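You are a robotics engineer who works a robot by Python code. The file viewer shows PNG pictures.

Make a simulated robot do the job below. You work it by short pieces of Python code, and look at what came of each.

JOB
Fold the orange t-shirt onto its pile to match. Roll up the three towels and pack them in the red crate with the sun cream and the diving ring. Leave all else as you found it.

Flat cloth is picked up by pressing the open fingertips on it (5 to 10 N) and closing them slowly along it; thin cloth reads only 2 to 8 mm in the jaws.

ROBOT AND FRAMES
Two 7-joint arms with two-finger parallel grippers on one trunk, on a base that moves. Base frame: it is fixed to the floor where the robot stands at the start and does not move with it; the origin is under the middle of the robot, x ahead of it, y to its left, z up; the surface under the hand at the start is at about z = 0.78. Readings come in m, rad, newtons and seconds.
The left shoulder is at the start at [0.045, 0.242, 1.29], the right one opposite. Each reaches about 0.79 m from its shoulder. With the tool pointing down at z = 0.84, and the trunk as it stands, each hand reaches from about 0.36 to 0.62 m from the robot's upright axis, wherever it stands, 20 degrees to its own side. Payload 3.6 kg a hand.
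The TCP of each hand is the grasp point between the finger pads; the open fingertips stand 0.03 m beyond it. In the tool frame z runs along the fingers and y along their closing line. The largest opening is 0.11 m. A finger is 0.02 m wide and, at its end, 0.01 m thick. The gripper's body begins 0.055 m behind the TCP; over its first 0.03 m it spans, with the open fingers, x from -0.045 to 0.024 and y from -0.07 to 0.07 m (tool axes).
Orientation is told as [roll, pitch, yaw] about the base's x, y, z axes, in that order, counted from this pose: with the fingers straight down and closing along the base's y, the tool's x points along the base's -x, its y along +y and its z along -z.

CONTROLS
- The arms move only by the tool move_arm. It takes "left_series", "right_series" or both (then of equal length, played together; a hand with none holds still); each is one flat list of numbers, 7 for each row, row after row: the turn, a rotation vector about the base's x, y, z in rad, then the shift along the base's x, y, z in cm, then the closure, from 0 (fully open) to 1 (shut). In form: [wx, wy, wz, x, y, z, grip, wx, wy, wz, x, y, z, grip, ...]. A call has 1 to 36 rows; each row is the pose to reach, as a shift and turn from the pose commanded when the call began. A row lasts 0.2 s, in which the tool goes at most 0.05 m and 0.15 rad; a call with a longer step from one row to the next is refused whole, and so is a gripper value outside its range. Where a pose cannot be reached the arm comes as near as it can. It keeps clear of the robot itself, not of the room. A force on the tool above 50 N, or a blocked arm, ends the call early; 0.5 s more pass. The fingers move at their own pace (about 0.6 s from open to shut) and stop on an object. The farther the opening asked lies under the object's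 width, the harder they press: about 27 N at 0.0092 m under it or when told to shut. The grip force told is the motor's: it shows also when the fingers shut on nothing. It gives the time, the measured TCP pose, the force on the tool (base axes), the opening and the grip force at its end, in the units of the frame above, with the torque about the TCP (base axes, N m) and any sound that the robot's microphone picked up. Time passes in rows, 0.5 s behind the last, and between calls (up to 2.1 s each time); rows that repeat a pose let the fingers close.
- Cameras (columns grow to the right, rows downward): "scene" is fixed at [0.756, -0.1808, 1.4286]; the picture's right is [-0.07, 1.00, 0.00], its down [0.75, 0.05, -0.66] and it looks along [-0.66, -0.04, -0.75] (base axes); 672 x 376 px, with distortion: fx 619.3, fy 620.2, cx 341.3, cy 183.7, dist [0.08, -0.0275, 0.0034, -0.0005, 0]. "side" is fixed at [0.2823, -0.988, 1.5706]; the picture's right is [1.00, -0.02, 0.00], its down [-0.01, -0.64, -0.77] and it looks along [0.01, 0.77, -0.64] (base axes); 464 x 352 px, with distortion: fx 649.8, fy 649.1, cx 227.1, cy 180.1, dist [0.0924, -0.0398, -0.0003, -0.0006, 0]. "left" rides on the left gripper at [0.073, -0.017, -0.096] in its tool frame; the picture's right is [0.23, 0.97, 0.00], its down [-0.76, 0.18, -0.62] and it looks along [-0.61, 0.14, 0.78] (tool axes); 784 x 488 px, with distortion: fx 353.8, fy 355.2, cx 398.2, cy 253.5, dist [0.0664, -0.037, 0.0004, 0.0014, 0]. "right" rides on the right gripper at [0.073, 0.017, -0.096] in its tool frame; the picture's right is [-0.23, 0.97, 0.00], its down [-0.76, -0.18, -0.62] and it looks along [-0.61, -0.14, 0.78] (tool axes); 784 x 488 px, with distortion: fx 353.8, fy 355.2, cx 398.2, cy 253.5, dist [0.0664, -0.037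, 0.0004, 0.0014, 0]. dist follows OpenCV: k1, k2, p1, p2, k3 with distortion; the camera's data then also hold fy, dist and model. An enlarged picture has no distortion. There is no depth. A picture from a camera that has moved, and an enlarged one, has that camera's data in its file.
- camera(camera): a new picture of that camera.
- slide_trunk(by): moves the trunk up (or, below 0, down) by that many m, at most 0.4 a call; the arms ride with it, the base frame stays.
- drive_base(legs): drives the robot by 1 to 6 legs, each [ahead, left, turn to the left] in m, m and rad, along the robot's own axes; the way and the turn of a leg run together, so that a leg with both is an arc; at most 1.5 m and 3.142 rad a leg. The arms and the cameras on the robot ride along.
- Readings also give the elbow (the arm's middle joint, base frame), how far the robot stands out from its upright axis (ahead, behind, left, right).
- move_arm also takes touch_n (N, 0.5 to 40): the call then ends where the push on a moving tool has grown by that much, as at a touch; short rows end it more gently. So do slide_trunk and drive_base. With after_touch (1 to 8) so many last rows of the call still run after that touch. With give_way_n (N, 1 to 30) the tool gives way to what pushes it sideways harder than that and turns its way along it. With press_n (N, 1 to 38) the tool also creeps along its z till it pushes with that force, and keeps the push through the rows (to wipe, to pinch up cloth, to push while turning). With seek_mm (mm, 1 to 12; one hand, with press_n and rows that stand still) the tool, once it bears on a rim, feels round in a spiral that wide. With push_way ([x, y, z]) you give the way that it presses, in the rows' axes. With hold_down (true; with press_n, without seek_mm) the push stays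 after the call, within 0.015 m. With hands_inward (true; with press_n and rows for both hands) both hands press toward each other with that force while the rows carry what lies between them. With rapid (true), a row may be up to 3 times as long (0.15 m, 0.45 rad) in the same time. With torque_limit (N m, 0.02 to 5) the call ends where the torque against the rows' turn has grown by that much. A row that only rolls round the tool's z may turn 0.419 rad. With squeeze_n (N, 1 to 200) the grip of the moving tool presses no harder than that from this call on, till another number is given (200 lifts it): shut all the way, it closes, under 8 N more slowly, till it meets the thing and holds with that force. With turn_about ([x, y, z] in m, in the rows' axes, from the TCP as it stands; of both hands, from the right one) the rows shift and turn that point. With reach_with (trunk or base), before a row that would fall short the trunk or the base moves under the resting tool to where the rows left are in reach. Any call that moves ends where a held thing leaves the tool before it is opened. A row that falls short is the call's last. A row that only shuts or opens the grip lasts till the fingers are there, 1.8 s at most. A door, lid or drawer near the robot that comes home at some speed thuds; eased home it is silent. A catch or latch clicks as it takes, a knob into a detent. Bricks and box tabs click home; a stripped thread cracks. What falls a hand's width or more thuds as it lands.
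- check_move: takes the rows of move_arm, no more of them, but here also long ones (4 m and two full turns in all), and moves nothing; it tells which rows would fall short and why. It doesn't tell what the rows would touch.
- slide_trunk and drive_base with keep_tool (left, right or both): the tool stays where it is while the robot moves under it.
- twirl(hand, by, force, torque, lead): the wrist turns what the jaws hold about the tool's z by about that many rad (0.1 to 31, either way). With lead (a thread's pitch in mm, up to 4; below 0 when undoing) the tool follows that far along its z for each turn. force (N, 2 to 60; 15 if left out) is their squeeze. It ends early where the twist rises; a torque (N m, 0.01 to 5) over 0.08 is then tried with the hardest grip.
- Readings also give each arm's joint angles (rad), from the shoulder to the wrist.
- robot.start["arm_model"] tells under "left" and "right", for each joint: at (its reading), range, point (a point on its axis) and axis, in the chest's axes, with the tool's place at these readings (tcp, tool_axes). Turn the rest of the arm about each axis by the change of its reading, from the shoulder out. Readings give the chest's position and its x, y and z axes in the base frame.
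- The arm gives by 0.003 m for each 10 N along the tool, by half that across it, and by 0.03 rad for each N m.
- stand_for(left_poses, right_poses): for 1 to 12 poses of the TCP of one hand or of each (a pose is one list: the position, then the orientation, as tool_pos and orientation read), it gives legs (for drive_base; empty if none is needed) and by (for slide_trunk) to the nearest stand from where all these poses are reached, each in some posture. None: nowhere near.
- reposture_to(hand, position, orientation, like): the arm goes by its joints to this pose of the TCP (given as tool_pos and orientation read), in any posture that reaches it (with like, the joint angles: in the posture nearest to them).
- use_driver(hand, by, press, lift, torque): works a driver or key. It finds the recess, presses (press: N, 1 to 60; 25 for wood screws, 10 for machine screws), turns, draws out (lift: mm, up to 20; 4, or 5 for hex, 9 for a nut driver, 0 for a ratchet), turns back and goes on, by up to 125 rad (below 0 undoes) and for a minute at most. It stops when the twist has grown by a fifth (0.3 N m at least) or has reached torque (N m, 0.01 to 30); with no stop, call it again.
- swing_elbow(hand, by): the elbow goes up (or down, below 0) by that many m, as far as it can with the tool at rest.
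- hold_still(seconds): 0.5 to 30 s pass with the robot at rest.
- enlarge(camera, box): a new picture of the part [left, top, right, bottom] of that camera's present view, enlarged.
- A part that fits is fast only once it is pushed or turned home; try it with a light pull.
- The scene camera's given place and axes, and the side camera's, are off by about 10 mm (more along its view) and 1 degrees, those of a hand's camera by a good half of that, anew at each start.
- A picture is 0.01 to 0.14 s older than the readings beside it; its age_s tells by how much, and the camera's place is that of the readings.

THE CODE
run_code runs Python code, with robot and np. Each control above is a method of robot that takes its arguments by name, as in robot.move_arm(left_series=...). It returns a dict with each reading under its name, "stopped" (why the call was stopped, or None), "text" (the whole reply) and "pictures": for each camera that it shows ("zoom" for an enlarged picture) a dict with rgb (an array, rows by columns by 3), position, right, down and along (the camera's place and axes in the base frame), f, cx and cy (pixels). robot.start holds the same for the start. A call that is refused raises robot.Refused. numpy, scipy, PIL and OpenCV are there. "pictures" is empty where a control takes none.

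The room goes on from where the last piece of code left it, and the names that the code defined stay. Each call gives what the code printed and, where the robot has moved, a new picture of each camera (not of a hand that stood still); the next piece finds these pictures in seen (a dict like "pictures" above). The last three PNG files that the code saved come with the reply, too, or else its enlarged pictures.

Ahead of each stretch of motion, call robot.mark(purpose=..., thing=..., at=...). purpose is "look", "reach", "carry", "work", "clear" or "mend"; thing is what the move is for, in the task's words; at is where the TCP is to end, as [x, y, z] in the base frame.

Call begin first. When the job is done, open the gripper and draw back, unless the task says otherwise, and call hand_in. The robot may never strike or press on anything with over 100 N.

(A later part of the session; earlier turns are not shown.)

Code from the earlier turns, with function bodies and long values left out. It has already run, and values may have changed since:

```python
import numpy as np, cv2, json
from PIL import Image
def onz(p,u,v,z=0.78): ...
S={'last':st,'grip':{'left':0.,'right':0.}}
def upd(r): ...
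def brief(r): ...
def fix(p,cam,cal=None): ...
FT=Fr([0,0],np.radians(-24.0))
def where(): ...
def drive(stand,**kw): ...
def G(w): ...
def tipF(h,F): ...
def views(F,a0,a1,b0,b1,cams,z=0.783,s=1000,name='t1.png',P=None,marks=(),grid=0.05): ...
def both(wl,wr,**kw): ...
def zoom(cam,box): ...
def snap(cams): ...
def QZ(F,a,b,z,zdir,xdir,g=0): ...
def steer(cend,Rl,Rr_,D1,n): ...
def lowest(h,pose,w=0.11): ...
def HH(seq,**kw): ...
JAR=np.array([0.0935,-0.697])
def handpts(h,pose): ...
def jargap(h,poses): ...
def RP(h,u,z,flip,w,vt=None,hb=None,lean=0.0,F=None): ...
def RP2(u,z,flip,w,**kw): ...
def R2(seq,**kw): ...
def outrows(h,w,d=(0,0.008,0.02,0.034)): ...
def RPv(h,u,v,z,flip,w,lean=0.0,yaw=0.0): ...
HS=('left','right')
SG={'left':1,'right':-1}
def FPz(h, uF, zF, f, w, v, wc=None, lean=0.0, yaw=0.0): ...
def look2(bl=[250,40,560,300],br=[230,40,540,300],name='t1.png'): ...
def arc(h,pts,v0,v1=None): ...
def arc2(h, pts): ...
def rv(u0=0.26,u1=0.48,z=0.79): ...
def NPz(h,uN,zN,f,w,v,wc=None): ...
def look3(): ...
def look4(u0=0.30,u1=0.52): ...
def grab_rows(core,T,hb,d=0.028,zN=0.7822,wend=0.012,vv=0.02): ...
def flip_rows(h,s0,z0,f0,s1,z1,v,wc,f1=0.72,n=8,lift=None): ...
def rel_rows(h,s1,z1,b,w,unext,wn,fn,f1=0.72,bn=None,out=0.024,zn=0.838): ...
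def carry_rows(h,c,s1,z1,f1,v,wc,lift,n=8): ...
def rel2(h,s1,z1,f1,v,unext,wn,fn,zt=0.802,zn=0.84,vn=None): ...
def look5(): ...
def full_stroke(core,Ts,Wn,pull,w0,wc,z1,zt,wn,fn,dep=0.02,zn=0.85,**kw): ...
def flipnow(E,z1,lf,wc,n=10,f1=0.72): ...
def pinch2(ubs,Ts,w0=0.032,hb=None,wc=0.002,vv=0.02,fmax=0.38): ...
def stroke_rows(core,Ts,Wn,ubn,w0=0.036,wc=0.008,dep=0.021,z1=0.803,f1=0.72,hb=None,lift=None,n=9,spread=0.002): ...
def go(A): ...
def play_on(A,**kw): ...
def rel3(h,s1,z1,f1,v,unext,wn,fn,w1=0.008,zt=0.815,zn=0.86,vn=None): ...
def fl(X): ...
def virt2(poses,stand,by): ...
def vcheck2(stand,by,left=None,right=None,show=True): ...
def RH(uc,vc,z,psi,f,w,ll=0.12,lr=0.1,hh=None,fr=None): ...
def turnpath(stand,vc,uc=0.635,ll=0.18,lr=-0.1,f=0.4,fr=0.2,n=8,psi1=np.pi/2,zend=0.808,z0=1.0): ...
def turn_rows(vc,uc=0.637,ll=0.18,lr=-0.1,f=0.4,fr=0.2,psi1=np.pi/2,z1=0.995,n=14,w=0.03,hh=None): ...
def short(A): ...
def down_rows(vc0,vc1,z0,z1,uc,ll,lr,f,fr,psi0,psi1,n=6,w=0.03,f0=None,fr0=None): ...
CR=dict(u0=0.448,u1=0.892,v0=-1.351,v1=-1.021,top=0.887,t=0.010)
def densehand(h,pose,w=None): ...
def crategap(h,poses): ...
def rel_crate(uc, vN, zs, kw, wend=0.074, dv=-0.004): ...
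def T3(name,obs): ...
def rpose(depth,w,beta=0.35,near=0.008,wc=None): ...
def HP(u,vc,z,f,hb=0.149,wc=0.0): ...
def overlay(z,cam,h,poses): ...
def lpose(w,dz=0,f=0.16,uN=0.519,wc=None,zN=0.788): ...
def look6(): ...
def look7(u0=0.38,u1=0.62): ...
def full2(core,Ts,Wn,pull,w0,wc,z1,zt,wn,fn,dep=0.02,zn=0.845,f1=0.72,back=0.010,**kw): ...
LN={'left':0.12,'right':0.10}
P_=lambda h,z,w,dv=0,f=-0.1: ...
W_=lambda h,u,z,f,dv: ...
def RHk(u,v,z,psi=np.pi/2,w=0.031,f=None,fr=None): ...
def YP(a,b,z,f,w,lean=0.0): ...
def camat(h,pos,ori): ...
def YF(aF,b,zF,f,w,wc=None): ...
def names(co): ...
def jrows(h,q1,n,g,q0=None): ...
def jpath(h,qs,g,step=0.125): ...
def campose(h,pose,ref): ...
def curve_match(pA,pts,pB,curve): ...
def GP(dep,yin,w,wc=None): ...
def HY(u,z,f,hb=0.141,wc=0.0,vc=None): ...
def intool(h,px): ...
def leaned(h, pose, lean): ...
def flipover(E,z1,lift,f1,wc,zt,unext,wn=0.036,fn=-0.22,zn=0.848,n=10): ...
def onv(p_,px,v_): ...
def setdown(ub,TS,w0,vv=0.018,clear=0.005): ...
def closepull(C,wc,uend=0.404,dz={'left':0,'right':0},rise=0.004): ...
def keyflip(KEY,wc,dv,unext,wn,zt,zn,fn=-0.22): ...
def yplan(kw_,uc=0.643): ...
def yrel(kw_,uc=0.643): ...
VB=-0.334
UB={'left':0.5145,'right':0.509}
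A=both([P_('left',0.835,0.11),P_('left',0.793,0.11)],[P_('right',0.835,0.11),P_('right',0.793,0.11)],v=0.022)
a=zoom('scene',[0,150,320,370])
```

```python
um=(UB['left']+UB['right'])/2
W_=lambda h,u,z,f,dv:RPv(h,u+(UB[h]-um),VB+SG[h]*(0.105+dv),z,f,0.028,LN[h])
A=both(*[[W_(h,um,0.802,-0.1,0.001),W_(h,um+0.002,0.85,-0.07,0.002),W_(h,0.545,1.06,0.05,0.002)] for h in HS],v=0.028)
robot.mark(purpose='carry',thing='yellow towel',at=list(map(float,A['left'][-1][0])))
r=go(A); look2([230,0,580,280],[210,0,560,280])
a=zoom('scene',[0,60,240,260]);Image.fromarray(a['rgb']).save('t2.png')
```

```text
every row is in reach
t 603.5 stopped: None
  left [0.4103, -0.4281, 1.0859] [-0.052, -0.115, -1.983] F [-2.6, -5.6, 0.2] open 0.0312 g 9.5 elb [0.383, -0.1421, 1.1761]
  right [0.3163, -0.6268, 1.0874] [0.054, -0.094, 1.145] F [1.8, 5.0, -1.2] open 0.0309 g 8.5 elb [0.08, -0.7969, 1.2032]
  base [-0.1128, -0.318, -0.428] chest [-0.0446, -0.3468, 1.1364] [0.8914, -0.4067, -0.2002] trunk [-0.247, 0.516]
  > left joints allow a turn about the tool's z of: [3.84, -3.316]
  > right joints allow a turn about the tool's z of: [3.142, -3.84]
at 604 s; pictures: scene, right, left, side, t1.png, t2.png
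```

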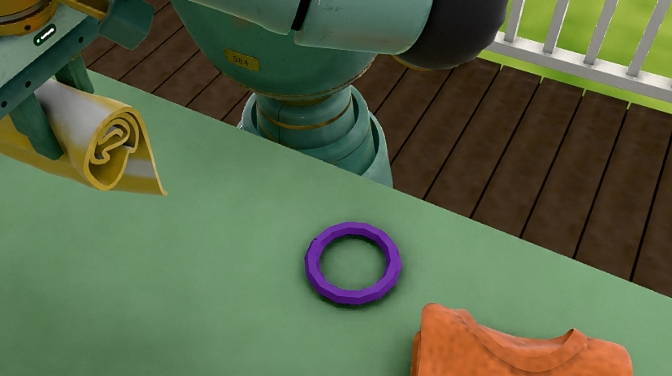

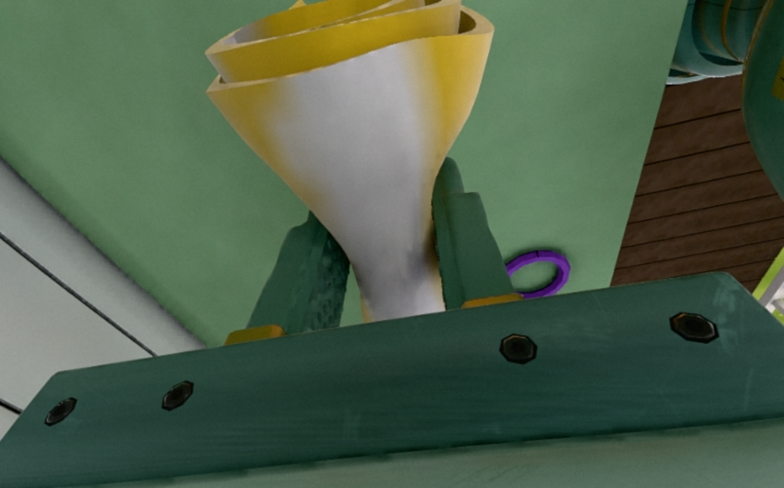

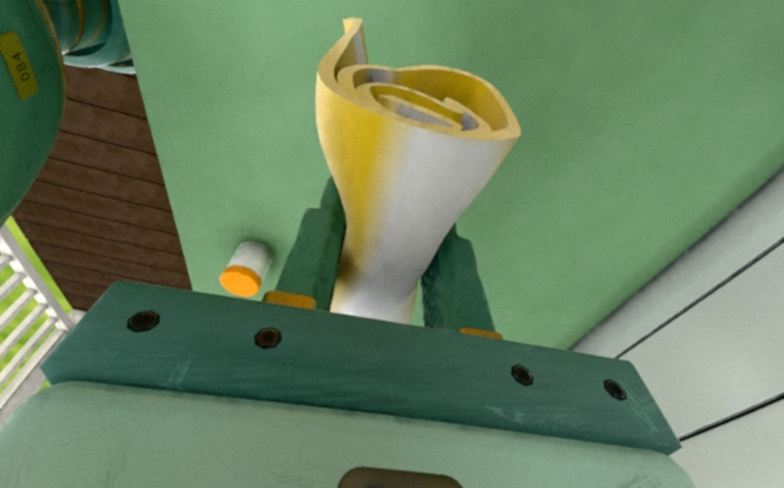

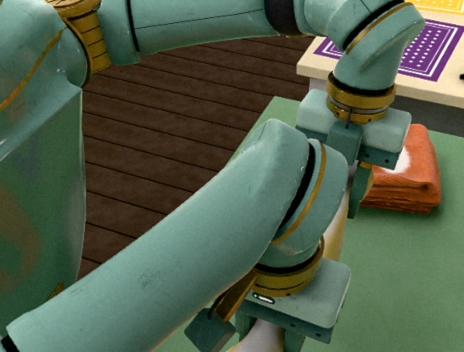

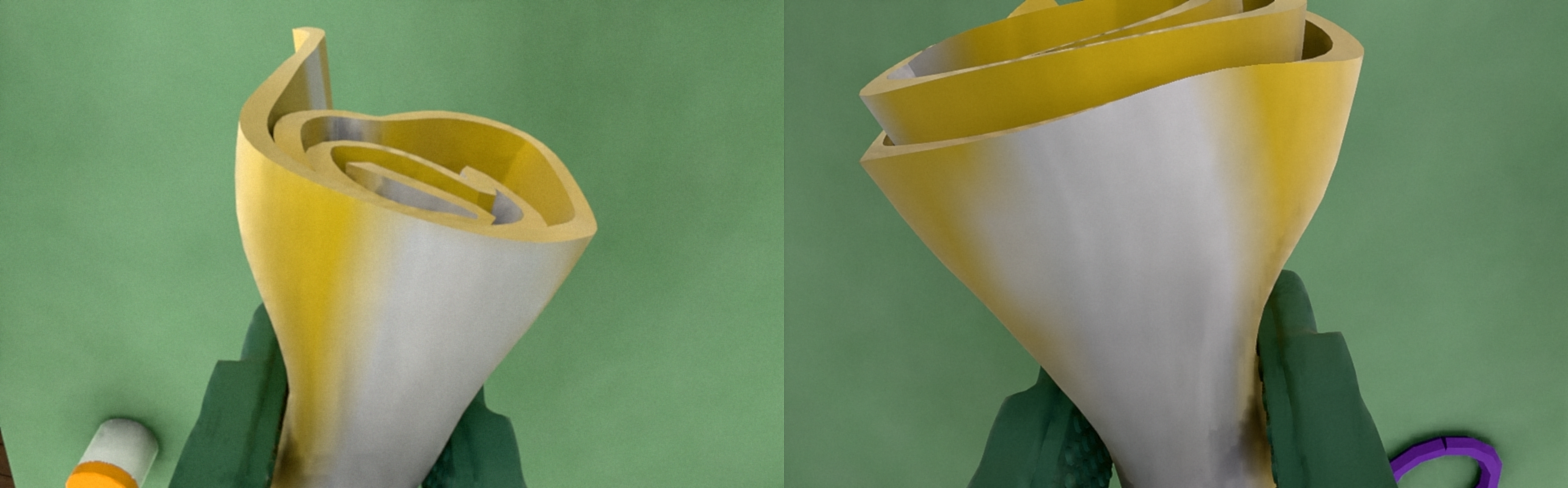

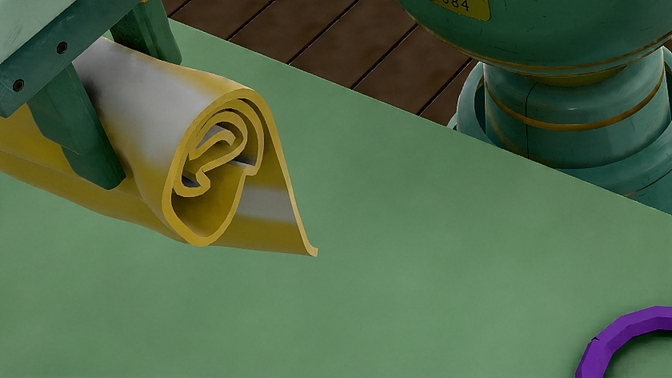

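```python
T3('tail corner',[(fix(a,'scene'),316,254),(fix(seen['left'],'left'),352,20)]);print(tipF('left',FT),tipF('right',FT))
robot.mark(purpose='carry',thing='yellow towel',at=list(map(float,FT.w(0.555,-0.83,1.03))))
r=drive((0.032,-0.94,0))
if not r['stopped']:
    r=upd(robot.slide_trunk(by=-0.06));brief(r)
print(tipF('left',FT),tipF('right',FT))
```

```text
tail corner [ 0.509 -0.187  0.96 ] [0.0001, 0.0001]
[ 0.54741534 -0.22765285  1.05613844] [ 0.54229723 -0.44113662  1.05757598]
t 607.9 stopped: None
  left [0.176, -0.9719, 1.0862] [-0.052, -0.115, -1.967] F [-2.3, -5.9, 0.4] open 0.0312 g 9.6 elb [0.1431, -0.6861, 1.1759]
  right [0.0851, -1.1722, 1.0884] [0.056, -0.098, 1.168] F [1.6, 5.0, -1.1] open 0.0309 g 8.2 elb [-0.148, -1.346, 1.2031]
  base [-0.3468, -0.8686, -0.413] chest [-0.2807, -0.8982, 1.1363] [0.8982, -0.3915, -0.2] trunk [-0.247, 0.516]
stand [ 0.036 -0.935  0.006]
t 609.2 stopped: None
  left [0.1743, -0.9709, 1.0278] [-0.049, -0.12, -1.969] F [-1.3, -3.2, 0.4] open 0.0312 g 9.2 elb [0.156, -0.6732, 1.153]
  right [0.0841, -1.1703, 1.0297] [0.059, -0.098, 1.162] F [0.4, 3.0, -1.2] open 0.0307 g 8.1 elb [-0.142, -1.361, 1.164]
  base [-0.3467, -0.8683, -0.412] chest [-0.2598, -0.9066, 1.0778] [0.8839, -0.3853, -0.265] trunk [-0.187, 0.576]
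[ 0.55273664 -0.81968376  0.99805149] [ 0.55103464 -1.03200349  0.99989589]
at 609 s; pictures: scene, right, left, side
```

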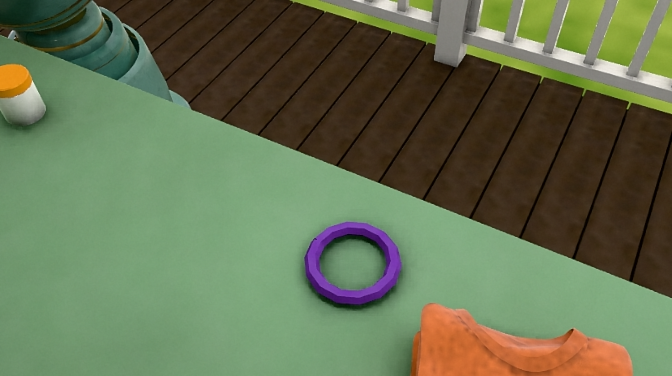

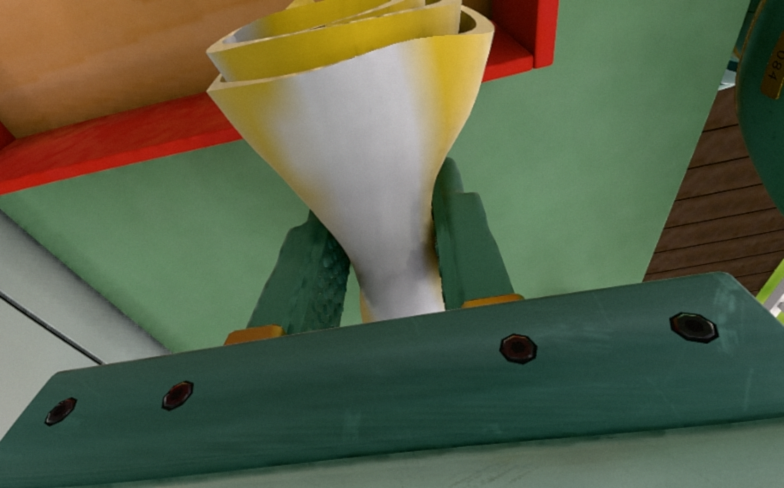

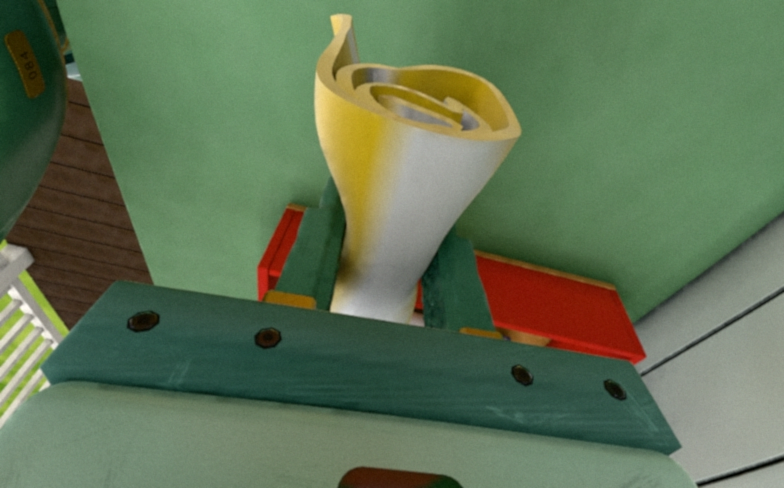

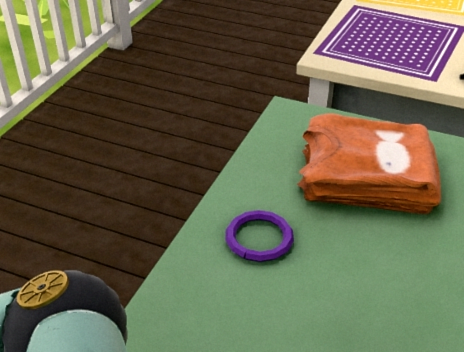

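```python
pl=fix(seen['left'],'left');pr=fix(seen['right'],'right')
print(fl(onz(pl,258,265,0.887)),fl(onz(pl,645,358,0.887)),fl(onz(pr,552,64,0.887)),fl(onz(pr,0,194,0.887)),fl(onz(pr,240,138,0.887)))
T3('near-left',[(pl,258,265),(pr,552,64)])
kw_=dict(ll=0.2,lr=-0.15,f=0.12,fr=0.03,f0=0.3)
HH2=0.1065
A=turn_rows(-0.975,uc=0.618,psi1=1.28,z1=0.952,w=0.028,ll=0.2,lr=-0.15,f=0.3,fr=0.14,n=13)
ex=[tuple((p_[0],p_[1],G(0.028)) for p_ in e_) for e_ in yplan(kw_)]
AA={h:A[h]+[e_[i] for e_ in ex] for i,h in enumerate(HS)}
print(short({h:AA[h]+[e_[i] for e_ in yrel(kw_)] for i,h in enumerate(HS)}))
print([[crategap(h,[p_]) for p_ in AA[h][6:]] for h in HS])
```

```text
[ 0.453 -1.015  0.887] [ 0.894 -1.025  0.887] [ 0.446 -1.021  0.887] [ 0.821 -1.024  0.887] [ 0.646 -1.023  0.887]
near-left [ 0.448 -1.021  0.884] [0.0031, 0.0031]
every row is in reach
[[0.157, 0.145, 0.132, 0.12, 0.109, 0.099, 0.09, 0.053, 0.035, 0.015, 0.014, 0.022, 0.033, 0.021, 0.013, 0.016], [0.084, 0.08, 0.077, 0.074, 0.072, 0.068, 0.066, 0.043, 0.028, 0.019, 0.019, 0.026, 0.037, 0.029, 0.022, 0.023]]
at 611 s; pictures: scene, side
```

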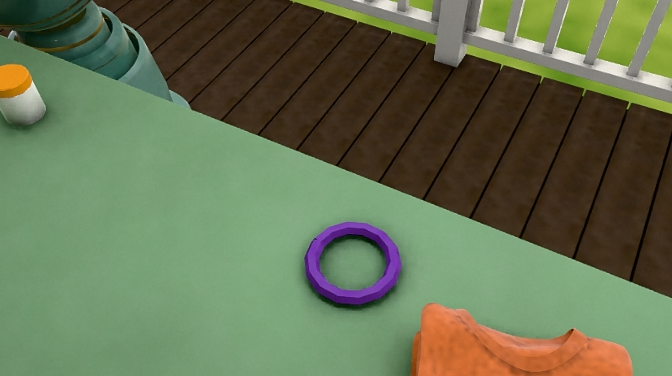

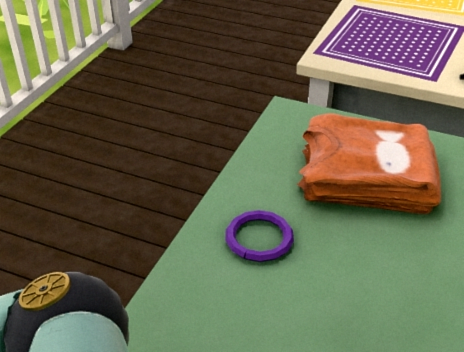

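```python
def yrows(u0,v0,ps0,z0):
    A=turn_rows(v0,uc=u0,psi1=ps0,z1=z0,w=0.028,ll=0.2,lr=-0.15,f=0.3,fr=0.14,n=13);uc=0.643
    Pp=[(v0-0.005,0.972,u0+0.003,ps0+0.02,1),(-0.968,0.95,u0+0.008,ps0+0.04,1),(-0.996,0.932,0.618,1.45,1),(-1.026,0.925,0.627,1.49,1),(-1.055,0.922,0.635,1.53,0.9),(-1.078,0.910,0.640,1.56,0.7),(-1.094,0.888,uc,1.57,0.5),(-1.106,0.863,uc,1.57,0.3),(-1.115,0.841,uc,1.57,0.15),(-1.122,0.825,uc,1.57,0.05),(-1.126,0.815,uc,1.57,0)]
    ex=[RH(u_,v_,z_,ps_,0.12+0.18*k_,0.028,0.2,-0.15,fr=0.03+0.11*k_) for v_,z_,u_,ps_,k_ in Pp]
    return {h:A[h]+[e_[i] for e_ in ex] for i,h in enumerate(HS)}
for a_ in[(0.595,-0.945,1.38,0.992),(0.58,-0.945,1.36,0.992),(0.565,-0.94,1.34,0.992)]:
    AA=yrows(*a_);print(a_,short({h:AA[h]+[e_[i] for e_ in yrel(kw_)] for i,h in enumerate(HS)}),[crategap(h,AA[h]) for h in HS])
```

```text
(0.595, -0.945, 1.38, 0.992) every row is in reach [0.013, 0.022]
(0.58, -0.945, 1.36, 0.992) every row is in reach [0.013, 0.022]
(0.565, -0.94, 1.34, 0.992) every row is in reach [0.013, 0.022]
at 612 s; pictures: scene, side
```

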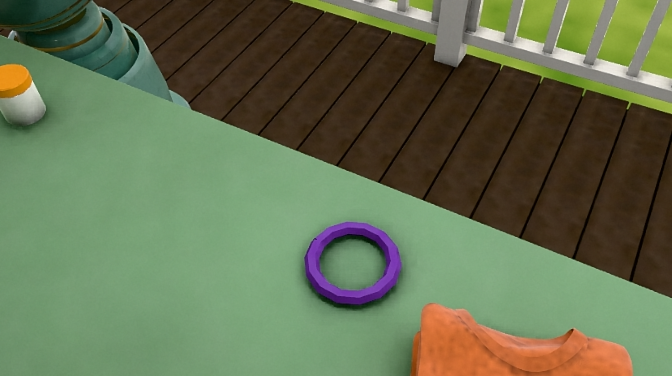

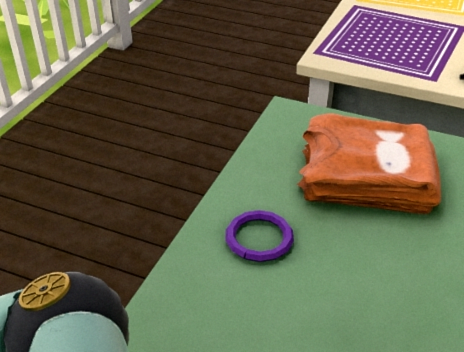

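```python
AA=yrows(0.60,-0.945,1.38,0.992)
robot.mark(purpose='carry',thing='yellow towel',at=list(map(float,AA['left'][-1][0])))
r=go({h:AA[h][:-3] for h in HS})
```

```text
every row is in reach
t 616.7 stopped: None
  left [0.0396, -1.2215, 0.8909] [-0.18, -0.194, -0.382] F [2.4, -1.7, -0.5] open 0.029 g 3.9 elb [0.0719, -0.9029, 1.151]
  right [0.2318, -1.3135, 0.8917] [0.061, 0.148, 2.735] F [-2.8, 1.7, -0.4] open 0.0294 g 4.4 elb [-0.0761, -1.3051, 1.035]
  base [-0.3467, -0.8684, -0.412] chest [-0.2582, -0.907, 1.0764] [0.8834, -0.3849, -0.2674] trunk [-0.187, 0.576]
  > left joints allow a turn about the tool's z of: [4.014, -0.524]
  > right joints allow a turn about the tool's z of: [5.061, -1.047]
at 617 s; pictures: scene, right, left, side
```

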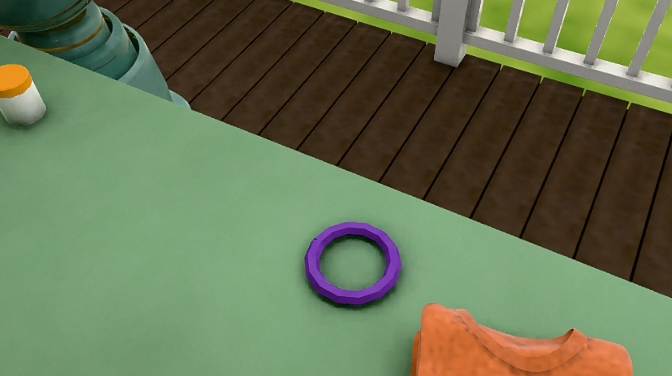

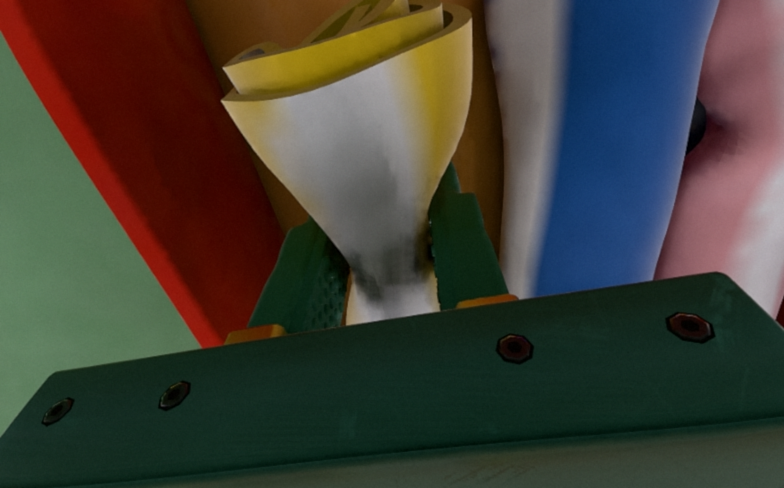

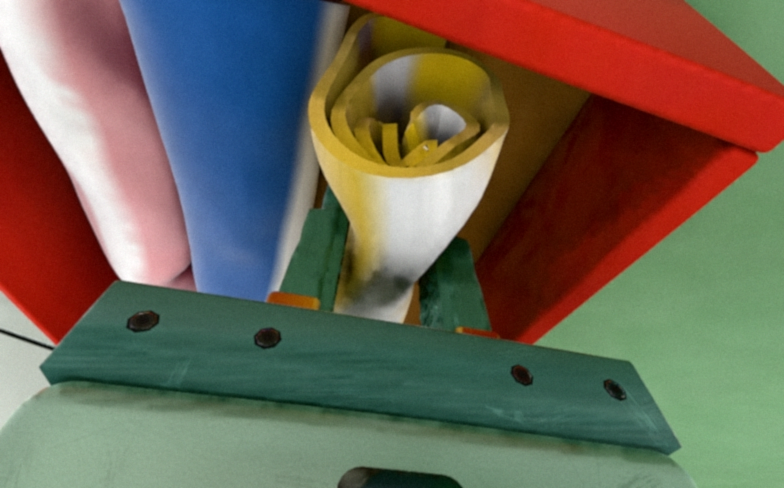

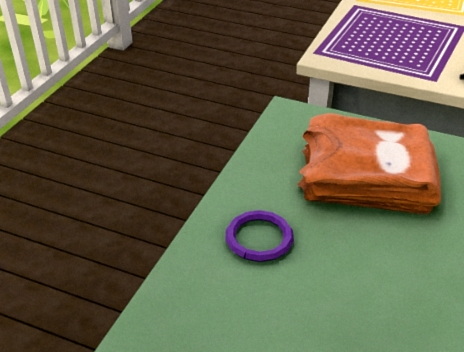

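```python
robot.mark(purpose='carry',thing='yellow towel',at=list(map(float,AA['left'][-1][0])))
D={h:AA[h][-3:] for h in HS}
RL=[RH(0.643,-1.1415+w_/2,z_,np.pi/2,f_,w_,0.2,-0.15,fr=0.02) for w_,z_,f_ in[(0.042,0.815,0.08),(0.058,0.818,0.06),(0.072,0.825,0.06),(0.076,0.846,0.07),(0.076,0.876,0.09),(0.076,0.908,0.11)]]
RL+=[RH(0.630,-1.095,0.94,1.48,0.14,0.076,0.19,-0.13,fr=0.05),RH(0.615,-1.085,0.965,1.36,0.16,0.076,0.17,-0.09,fr=0.08),RH(0.60,-1.075,0.985,1.24,0.17,0.076,0.15,-0.05,fr=0.1)]
RL={h:[e_[i] for e_ in RL] for i,h in enumerate(HS)}
print([[crategap(h,[p_]) for p_ in D[h]+RL[h]] for h in HS])
tx=short({h:D[h]+RL[h] for h in HS});print(tx)
if 'every row' in tx and min(crategap(h,D[h]+RL[h]) for h in HS)>0.008:
    r=play_on(D)
    if not r['stopped']:
        robot.mark(purpose='clear',thing='yellow towel',at=list(map(float,RL['left'][-1][0])))
        r=go(RL)
```

```text
[[0.022, 0.013, 0.016, 0.013, 0.009, 0.012, 0.012, 0.014, 0.028, 0.045, 0.069, 0.092], [0.03, 0.022, 0.023, 0.018, 0.012, 0.014, 0.015, 0.017, 0.03, 0.055, 0.078, 0.097]]
every row is in reach
t 617.8 stopped: None
  left [0.0286, -1.2416, 0.8452] [-0.118, -0.199, -0.393] F [2.7, -1.8, 1.2] open 0.0291 g 4.4 elb [0.0529, -0.933, 1.1078]
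  right [0.2228, -1.3297, 0.8442] [0.035, 0.148, 2.728] F [-3.3, 2.0, 0.5] open 0.0294 g 4.2 elb [-0.089, -1.317, 1.0081]
  base [-0.3467, -0.8684, -0.412] chest [-0.2586, -0.9071, 1.0768] [0.8835, -0.385, -0.2668] trunk [-0.187, 0.576]
  > left joints allow a turn about the tool's z of: [4.189, -1.047]
  > right joints allow a turn about the tool's z of: [5.061, -0.873]
every row is in reach
t 620.3 stopped: None
  left [0.032, -1.1465, 1.013] [-0.177, -0.145, -0.726] F [0.0, -1.1, 1.0] open 0.0765 g 0.0 elb [0.111, -0.824, 1.1952]
  right [0.1908, -1.2963, 1.0144] [0.096, 0.056, 2.395] F [-0.7, 0.8, -0.1] open 0.076 g 0.1 elb [-0.0792, -1.3078, 1.1129]
  base [-0.3467, -0.8684, -0.412] chest [-0.2582, -0.9071, 1.0766] [0.8834, -0.385, -0.2673] trunk [-0.187, 0.576]
  > left joints allow a turn about the tool's z of: [5.411, -1.745]
  > right joints allow a turn about the tool's z of: [4.712, -1.92]
at 620 s; pictures: scene, right, left, side
```

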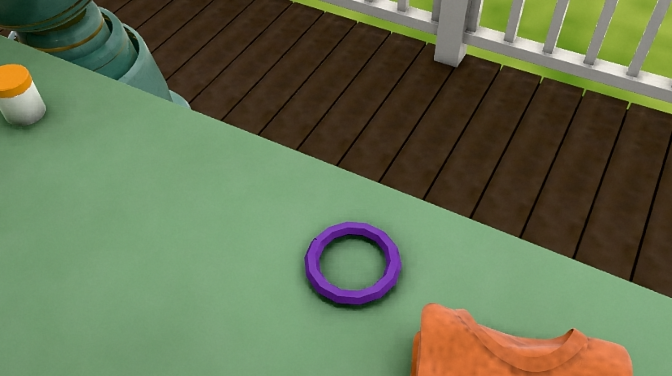

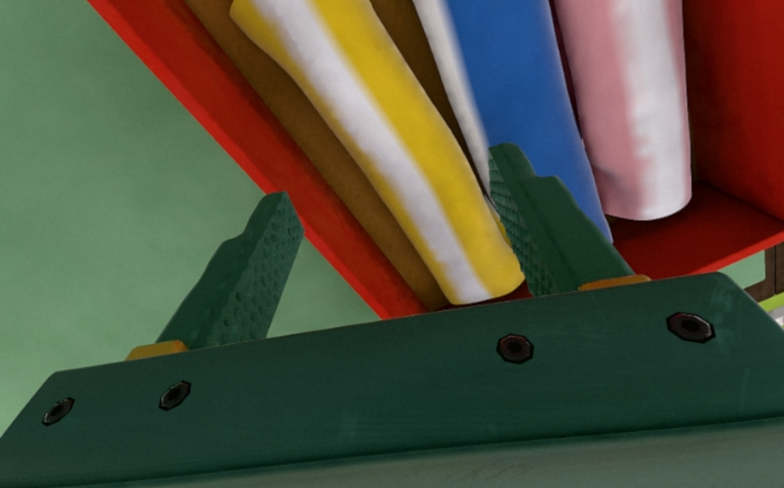

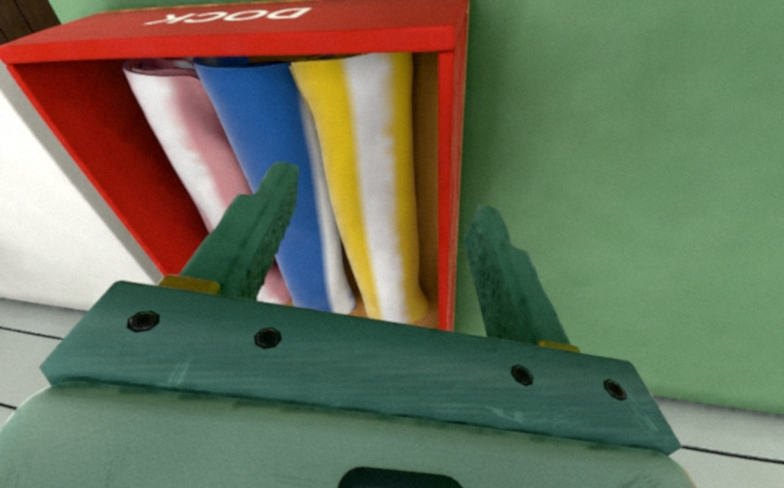

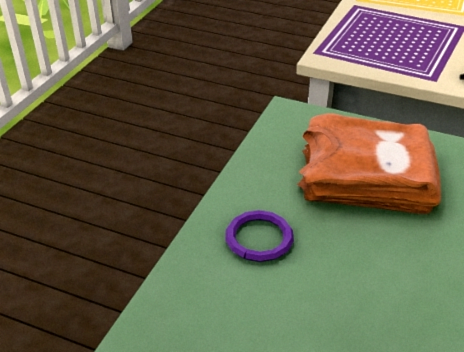

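```python
PK=snap(['left','right'])
views(FT,0.44,0.92,-1.37,-1.0,['left','right'],z=0.81,s=1500,name='t1.png',P=PK,grid=0.05)
ZL=zoom('left',[240,250,460,335]);ZR=zoom('right',[180,0,460,150])
Image.fromarray(np.hstack([ZL['rgb'],ZR['rgb']])).save('t2.png')
ZL2=zoom('left',[110,35,440,130]);Image.fromarray(ZL2['rgb']).save('t3.png')
print(fl(fix(PK['left'],'left')['position']),fl(fix(PK['right'],'right')['position']))
```

```text
[ 0.408 -1.002  1.106] [ 0.755 -1.135  1.112]
at 620 s; pictures: t1.png, t2.png, t3.png
```

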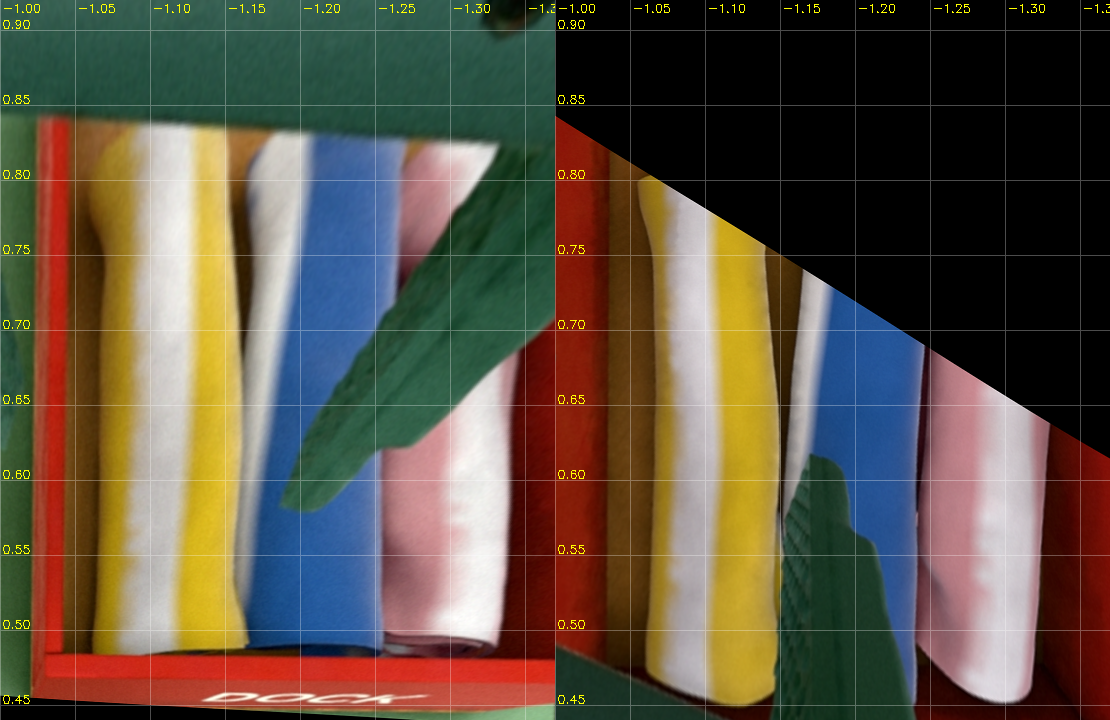

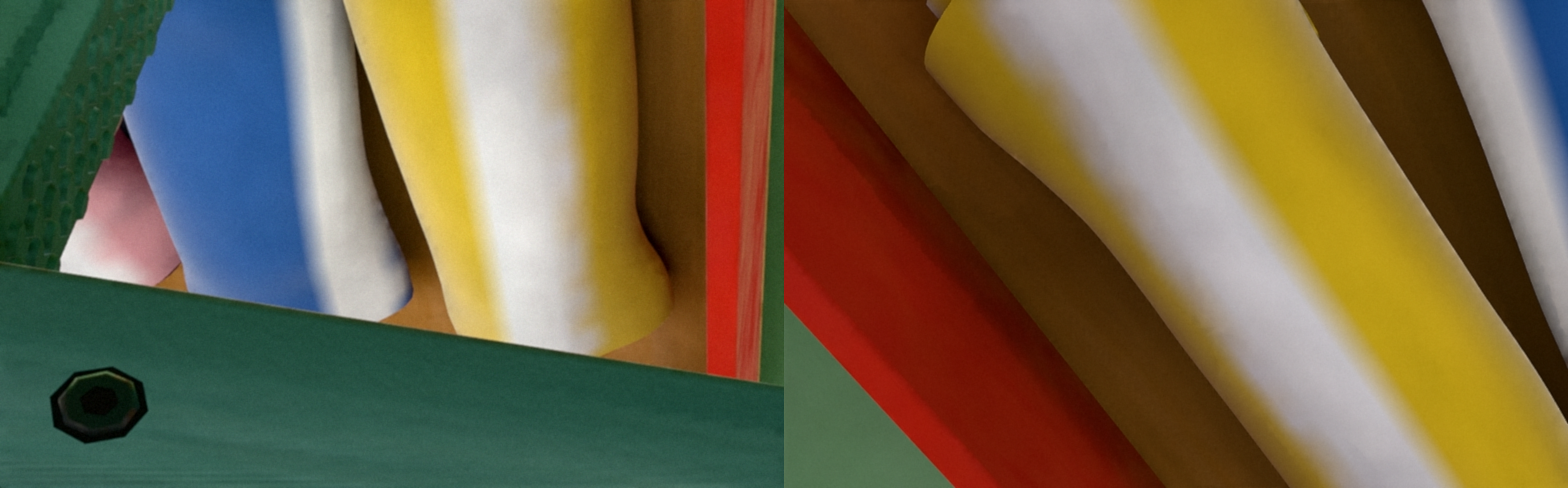

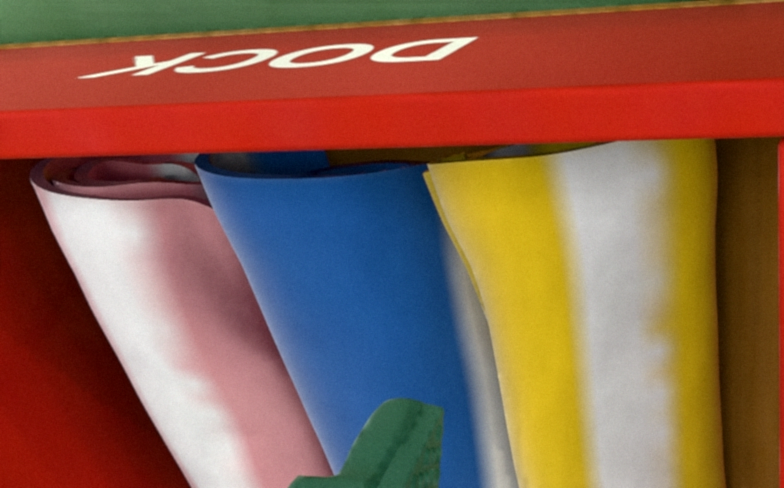

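```python
def JP(u,v,z,pit,up,w,hd=0.0):
    # pose by the TCP; fingers tilted forward by pit along heading hd, closing level; up: camera on the far/top side
    d_=np.array([np.sin(pit)*np.cos(hd),np.sin(pit)*np.sin(hd),-np.cos(pit)]);x_=np.array([np.cos(pit)*np.cos(hd),np.cos(pit)*np.sin(hd),np.sin(pit)])*(1 if up else -1)
    return QZ(FT,*(np.array([u,v,z])+0.03*d_),d_,x_,G(w))
BYc=-0.224
for pit,up in[(0.5,0),(0.55,1),(0.7,1)]:
    for st in[(0.033,-0.96,0),(0.033,-1.02,0)]:
        R_=[JP(0.60,-1.2,0.98,pit,1,0.06),JP(0.60,-1.2,0.98,pit,1,0.06)] if up else [RPv('right',0.58,-1.2,0.98,-0.1,0.06),JP(0.60,-1.2,0.98,pit,0,0.06)]
        R_+=[JP(0.80,-1.15,0.95,pit,up,0.06),JP(0.849,-1.15,0.93,pit,up,0.06),JP(0.849,-1.15,0.839,pit,up,0.06)]
        print(pit,up,crategap('right',R_[2:]+[JP(0.849,-1.15,0.839,pit,up,0.08)]),end=' ');vcheck2(st,BYc,None,R_)
```

```text
0.5 0 0.01 [ 0.03 -0.96  0.  ] -0.224 right hand would fall short: row 4, 5 (row 4: the arm is stretched; short by 0.004 m and 0.0 rad)
0.5 0 0.01 [ 0.03 -1.02  0.  ] -0.224 right hand would fall short: row 4, 5 (row 4: the arm is stretched; short by 0.014 m and 0.0 rad)
0.55 1 0.009 [ 0.03 -0.96  0.  ] -0.224 every row is in reach
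0.55 1 0.009 [ 0.03 -1.02  0.  ] -0.224 right hand would fall short: row 4, 5 (row 4: the arm would meet the other arm; short by 0.011 m and 0.0 rad)
0.7 1 0.006 [ 0.03 -0.96  0.  ] -0.224 every row is in reach
0.7 1 0.006 [ 0.03 -1.02  0.  ] -0.224 right hand would fall short: row 1, 2, 3, 4, 5 (row 1: the arm would meet the other arm; short by 0.018 m and 0.14 rad)
at 620 s; pictures: scene, side
```

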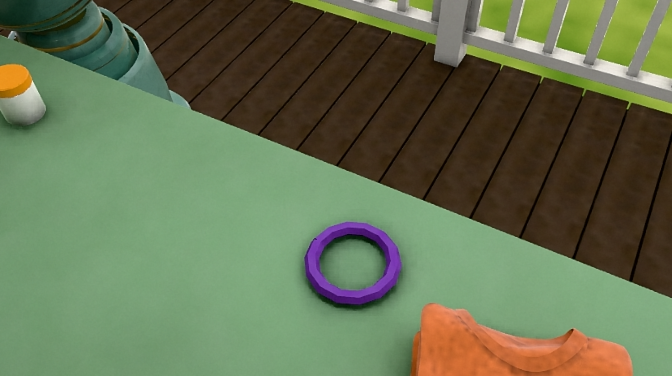

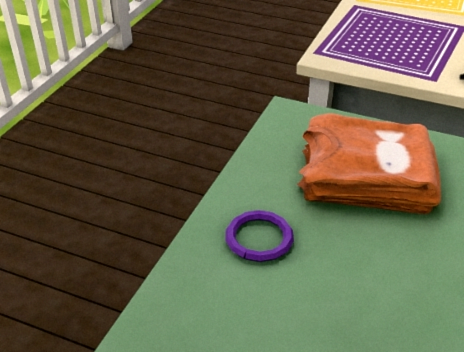

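```python
P=snap(['scene','side','left','right'])
Image.fromarray(P['scene']['rgb']).resize((1344,752)).save('a1.png')
Image.fromarray(P['side']['rgb']).resize((928,704)).save('a2.png')
Image.fromarray(np.hstack([P['left']['rgb'],P['right']['rgb']])).save('a3.png')
brief(S['last']);print(where(),CR,JAR,FT.th,FT.w(0,0,0))
```

```text
t 620.3 stopped: None
  left [0.032, -1.1465, 1.013] [-0.177, -0.145, -0.726] F [0.0, -1.1, 1.0] open 0.0765 g 0.0 elb [0.111, -0.824, 1.1952]
  right [0.1908, -1.2963, 1.0144] [0.096, 0.056, 2.395] F [-0.7, 0.8, -0.1] open 0.076 g 0.1 elb [-0.0792, -1.3078, 1.1129]
  base [-0.3467, -0.8684, -0.412] chest [-0.2582, -0.9071, 1.0766] [0.8834, -0.385, -0.2673] trunk [-0.187, 0.576]
  > left joints allow a turn about the tool's z of: [5.411, -1.745]
  > right joints allow a turn about the tool's z of: [4.712, -1.92]
(0.036483890682335166, -0.9343384695712145, 0.006879020478639142) {'u0': 0.448, 'u1': 0.892, 'v0': -1.351, 'v1': -1.021, 'top': 0.887, 't': 0.01} [ 0.0935 -0.697 ] -0.4188790204786391 [0. 0. 0.]
at 620 s; pictures: a1.png, a2.png, a3.png
```

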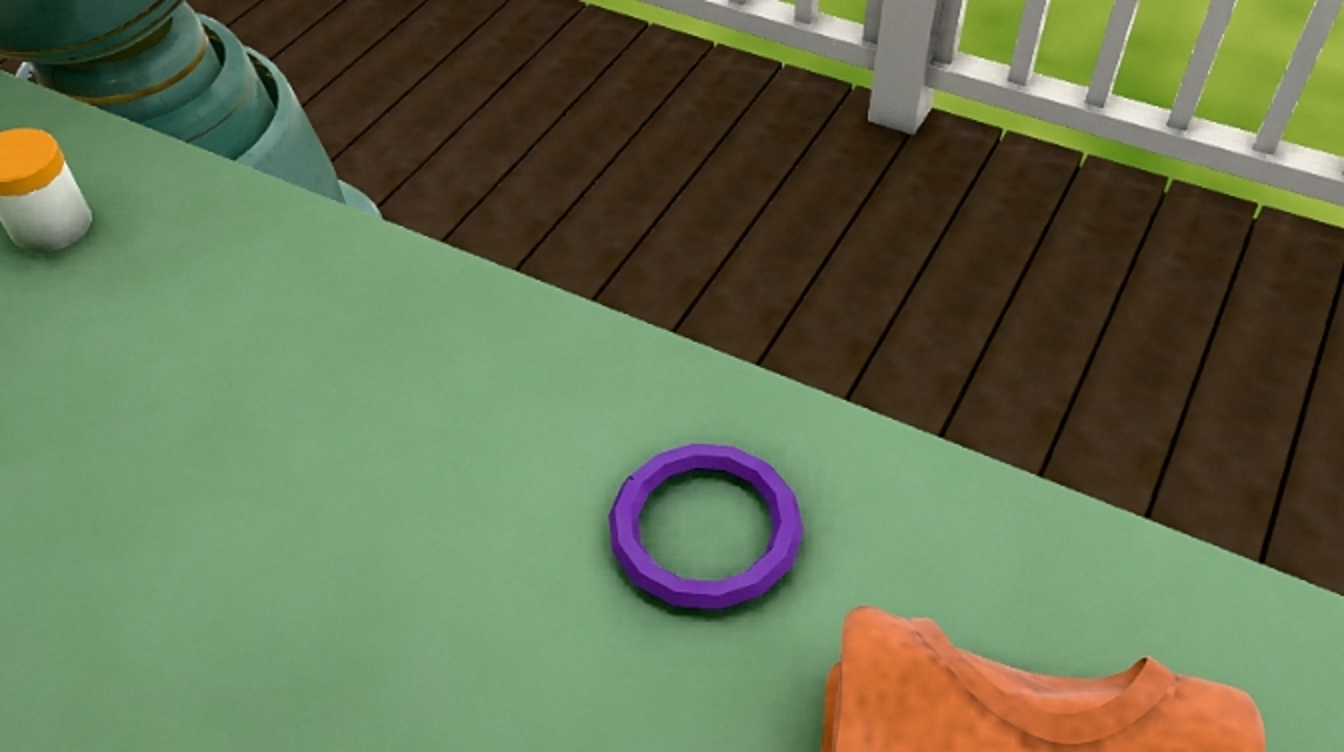

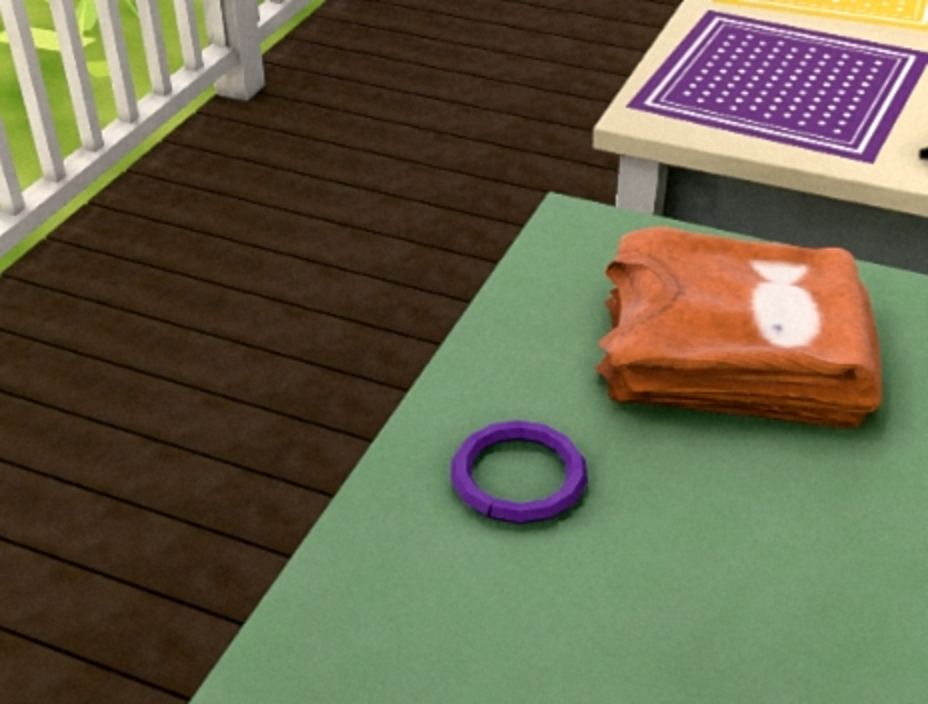

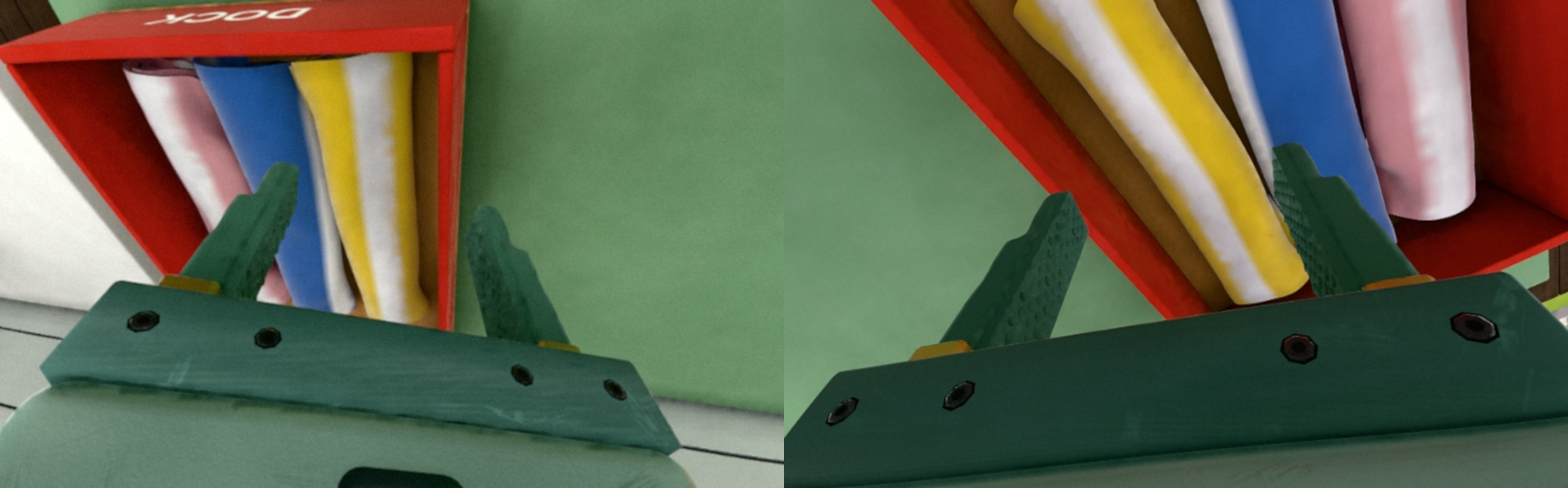

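```python
from scipy import ndimage as ndi
from scipy.optimize import least_squares
def ringfit(p,cam,zc=0.789):
    q=fix(p,cam) if cam else p
    hsv=cv2.cvtColor(p['rgb'],cv2.COLOR_RGB2HSV);m=(hsv[...,0]>125)&(hsv[...,0]<155)&(hsv[...,1]>110)&(hsv[...,2]>45)
    lab,n=ndi.label(m);best=None
    for i in range(1,n+1):
        yy,xx=np.nonzero(lab==i)
        if len(yy)<200: continue
        c=FT.l(onz(q,xx.mean(),yy.mean(),zc))
        if np.hypot(c[0]-0.39,c[1]+0.04)<0.1: best=(xx,yy)
    xx,yy=best;k=np.random.RandomState(0).permutation(len(xx))[:1500]
    U=np.array([FT.l(onz(q,a,b,zc)) for a,b in zip(xx[k],yy[k])])
    f=least_squares(lambda x:np.hypot(U[:,0]-x[0],U[:,1]-x[1])-x[2],[0.39,-0.04,0.05]).x
    r=np.hypot(U[:,0]-f[0],U[:,1]-f[1]);return f.round(4),np.percentile(r,[1,99]).round(4)
for c in ['scene','side']: print(c,ringfit(P[c],c))
z1=zoom('scene',[0,40,100,140]);z2=zoom('scene',[290,205,420,320])
Image.fromarray(z1['rgb']).save('a1.png');Image.fromarray(z2['rgb']).save('a2.png');print(z1['rgb'].shape,z2['rgb'].shape)
views(FT,0.2,0.6,-0.7,0.15,['scene'],z=0.789,s=1200,name='a3.png',P=P)
print(FT.l(JAR),S['last']['left_joint angles'],S['last']['right_joint angles'],BYc)
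```

```text
scene (array([ 0.3928, -0.0453,  0.0497]), array([0.0405, 0.0585]))
side (array([ 0.3907, -0.0462,  0.0497]), array([0.0393, 0.0595]))
(378, 672, 3) (378, 672, 3)
[ 0.36891194 -0.59871131] [2.26, 0.035, -1.625, 1.578, 2.379, -1.569, 1.669] [1.958, 0.262, -1.281, 0.897, 2.347, -2.519, -1.21] -0.224
at 620 s; pictures: a1.png, a2.png, a3.png
```

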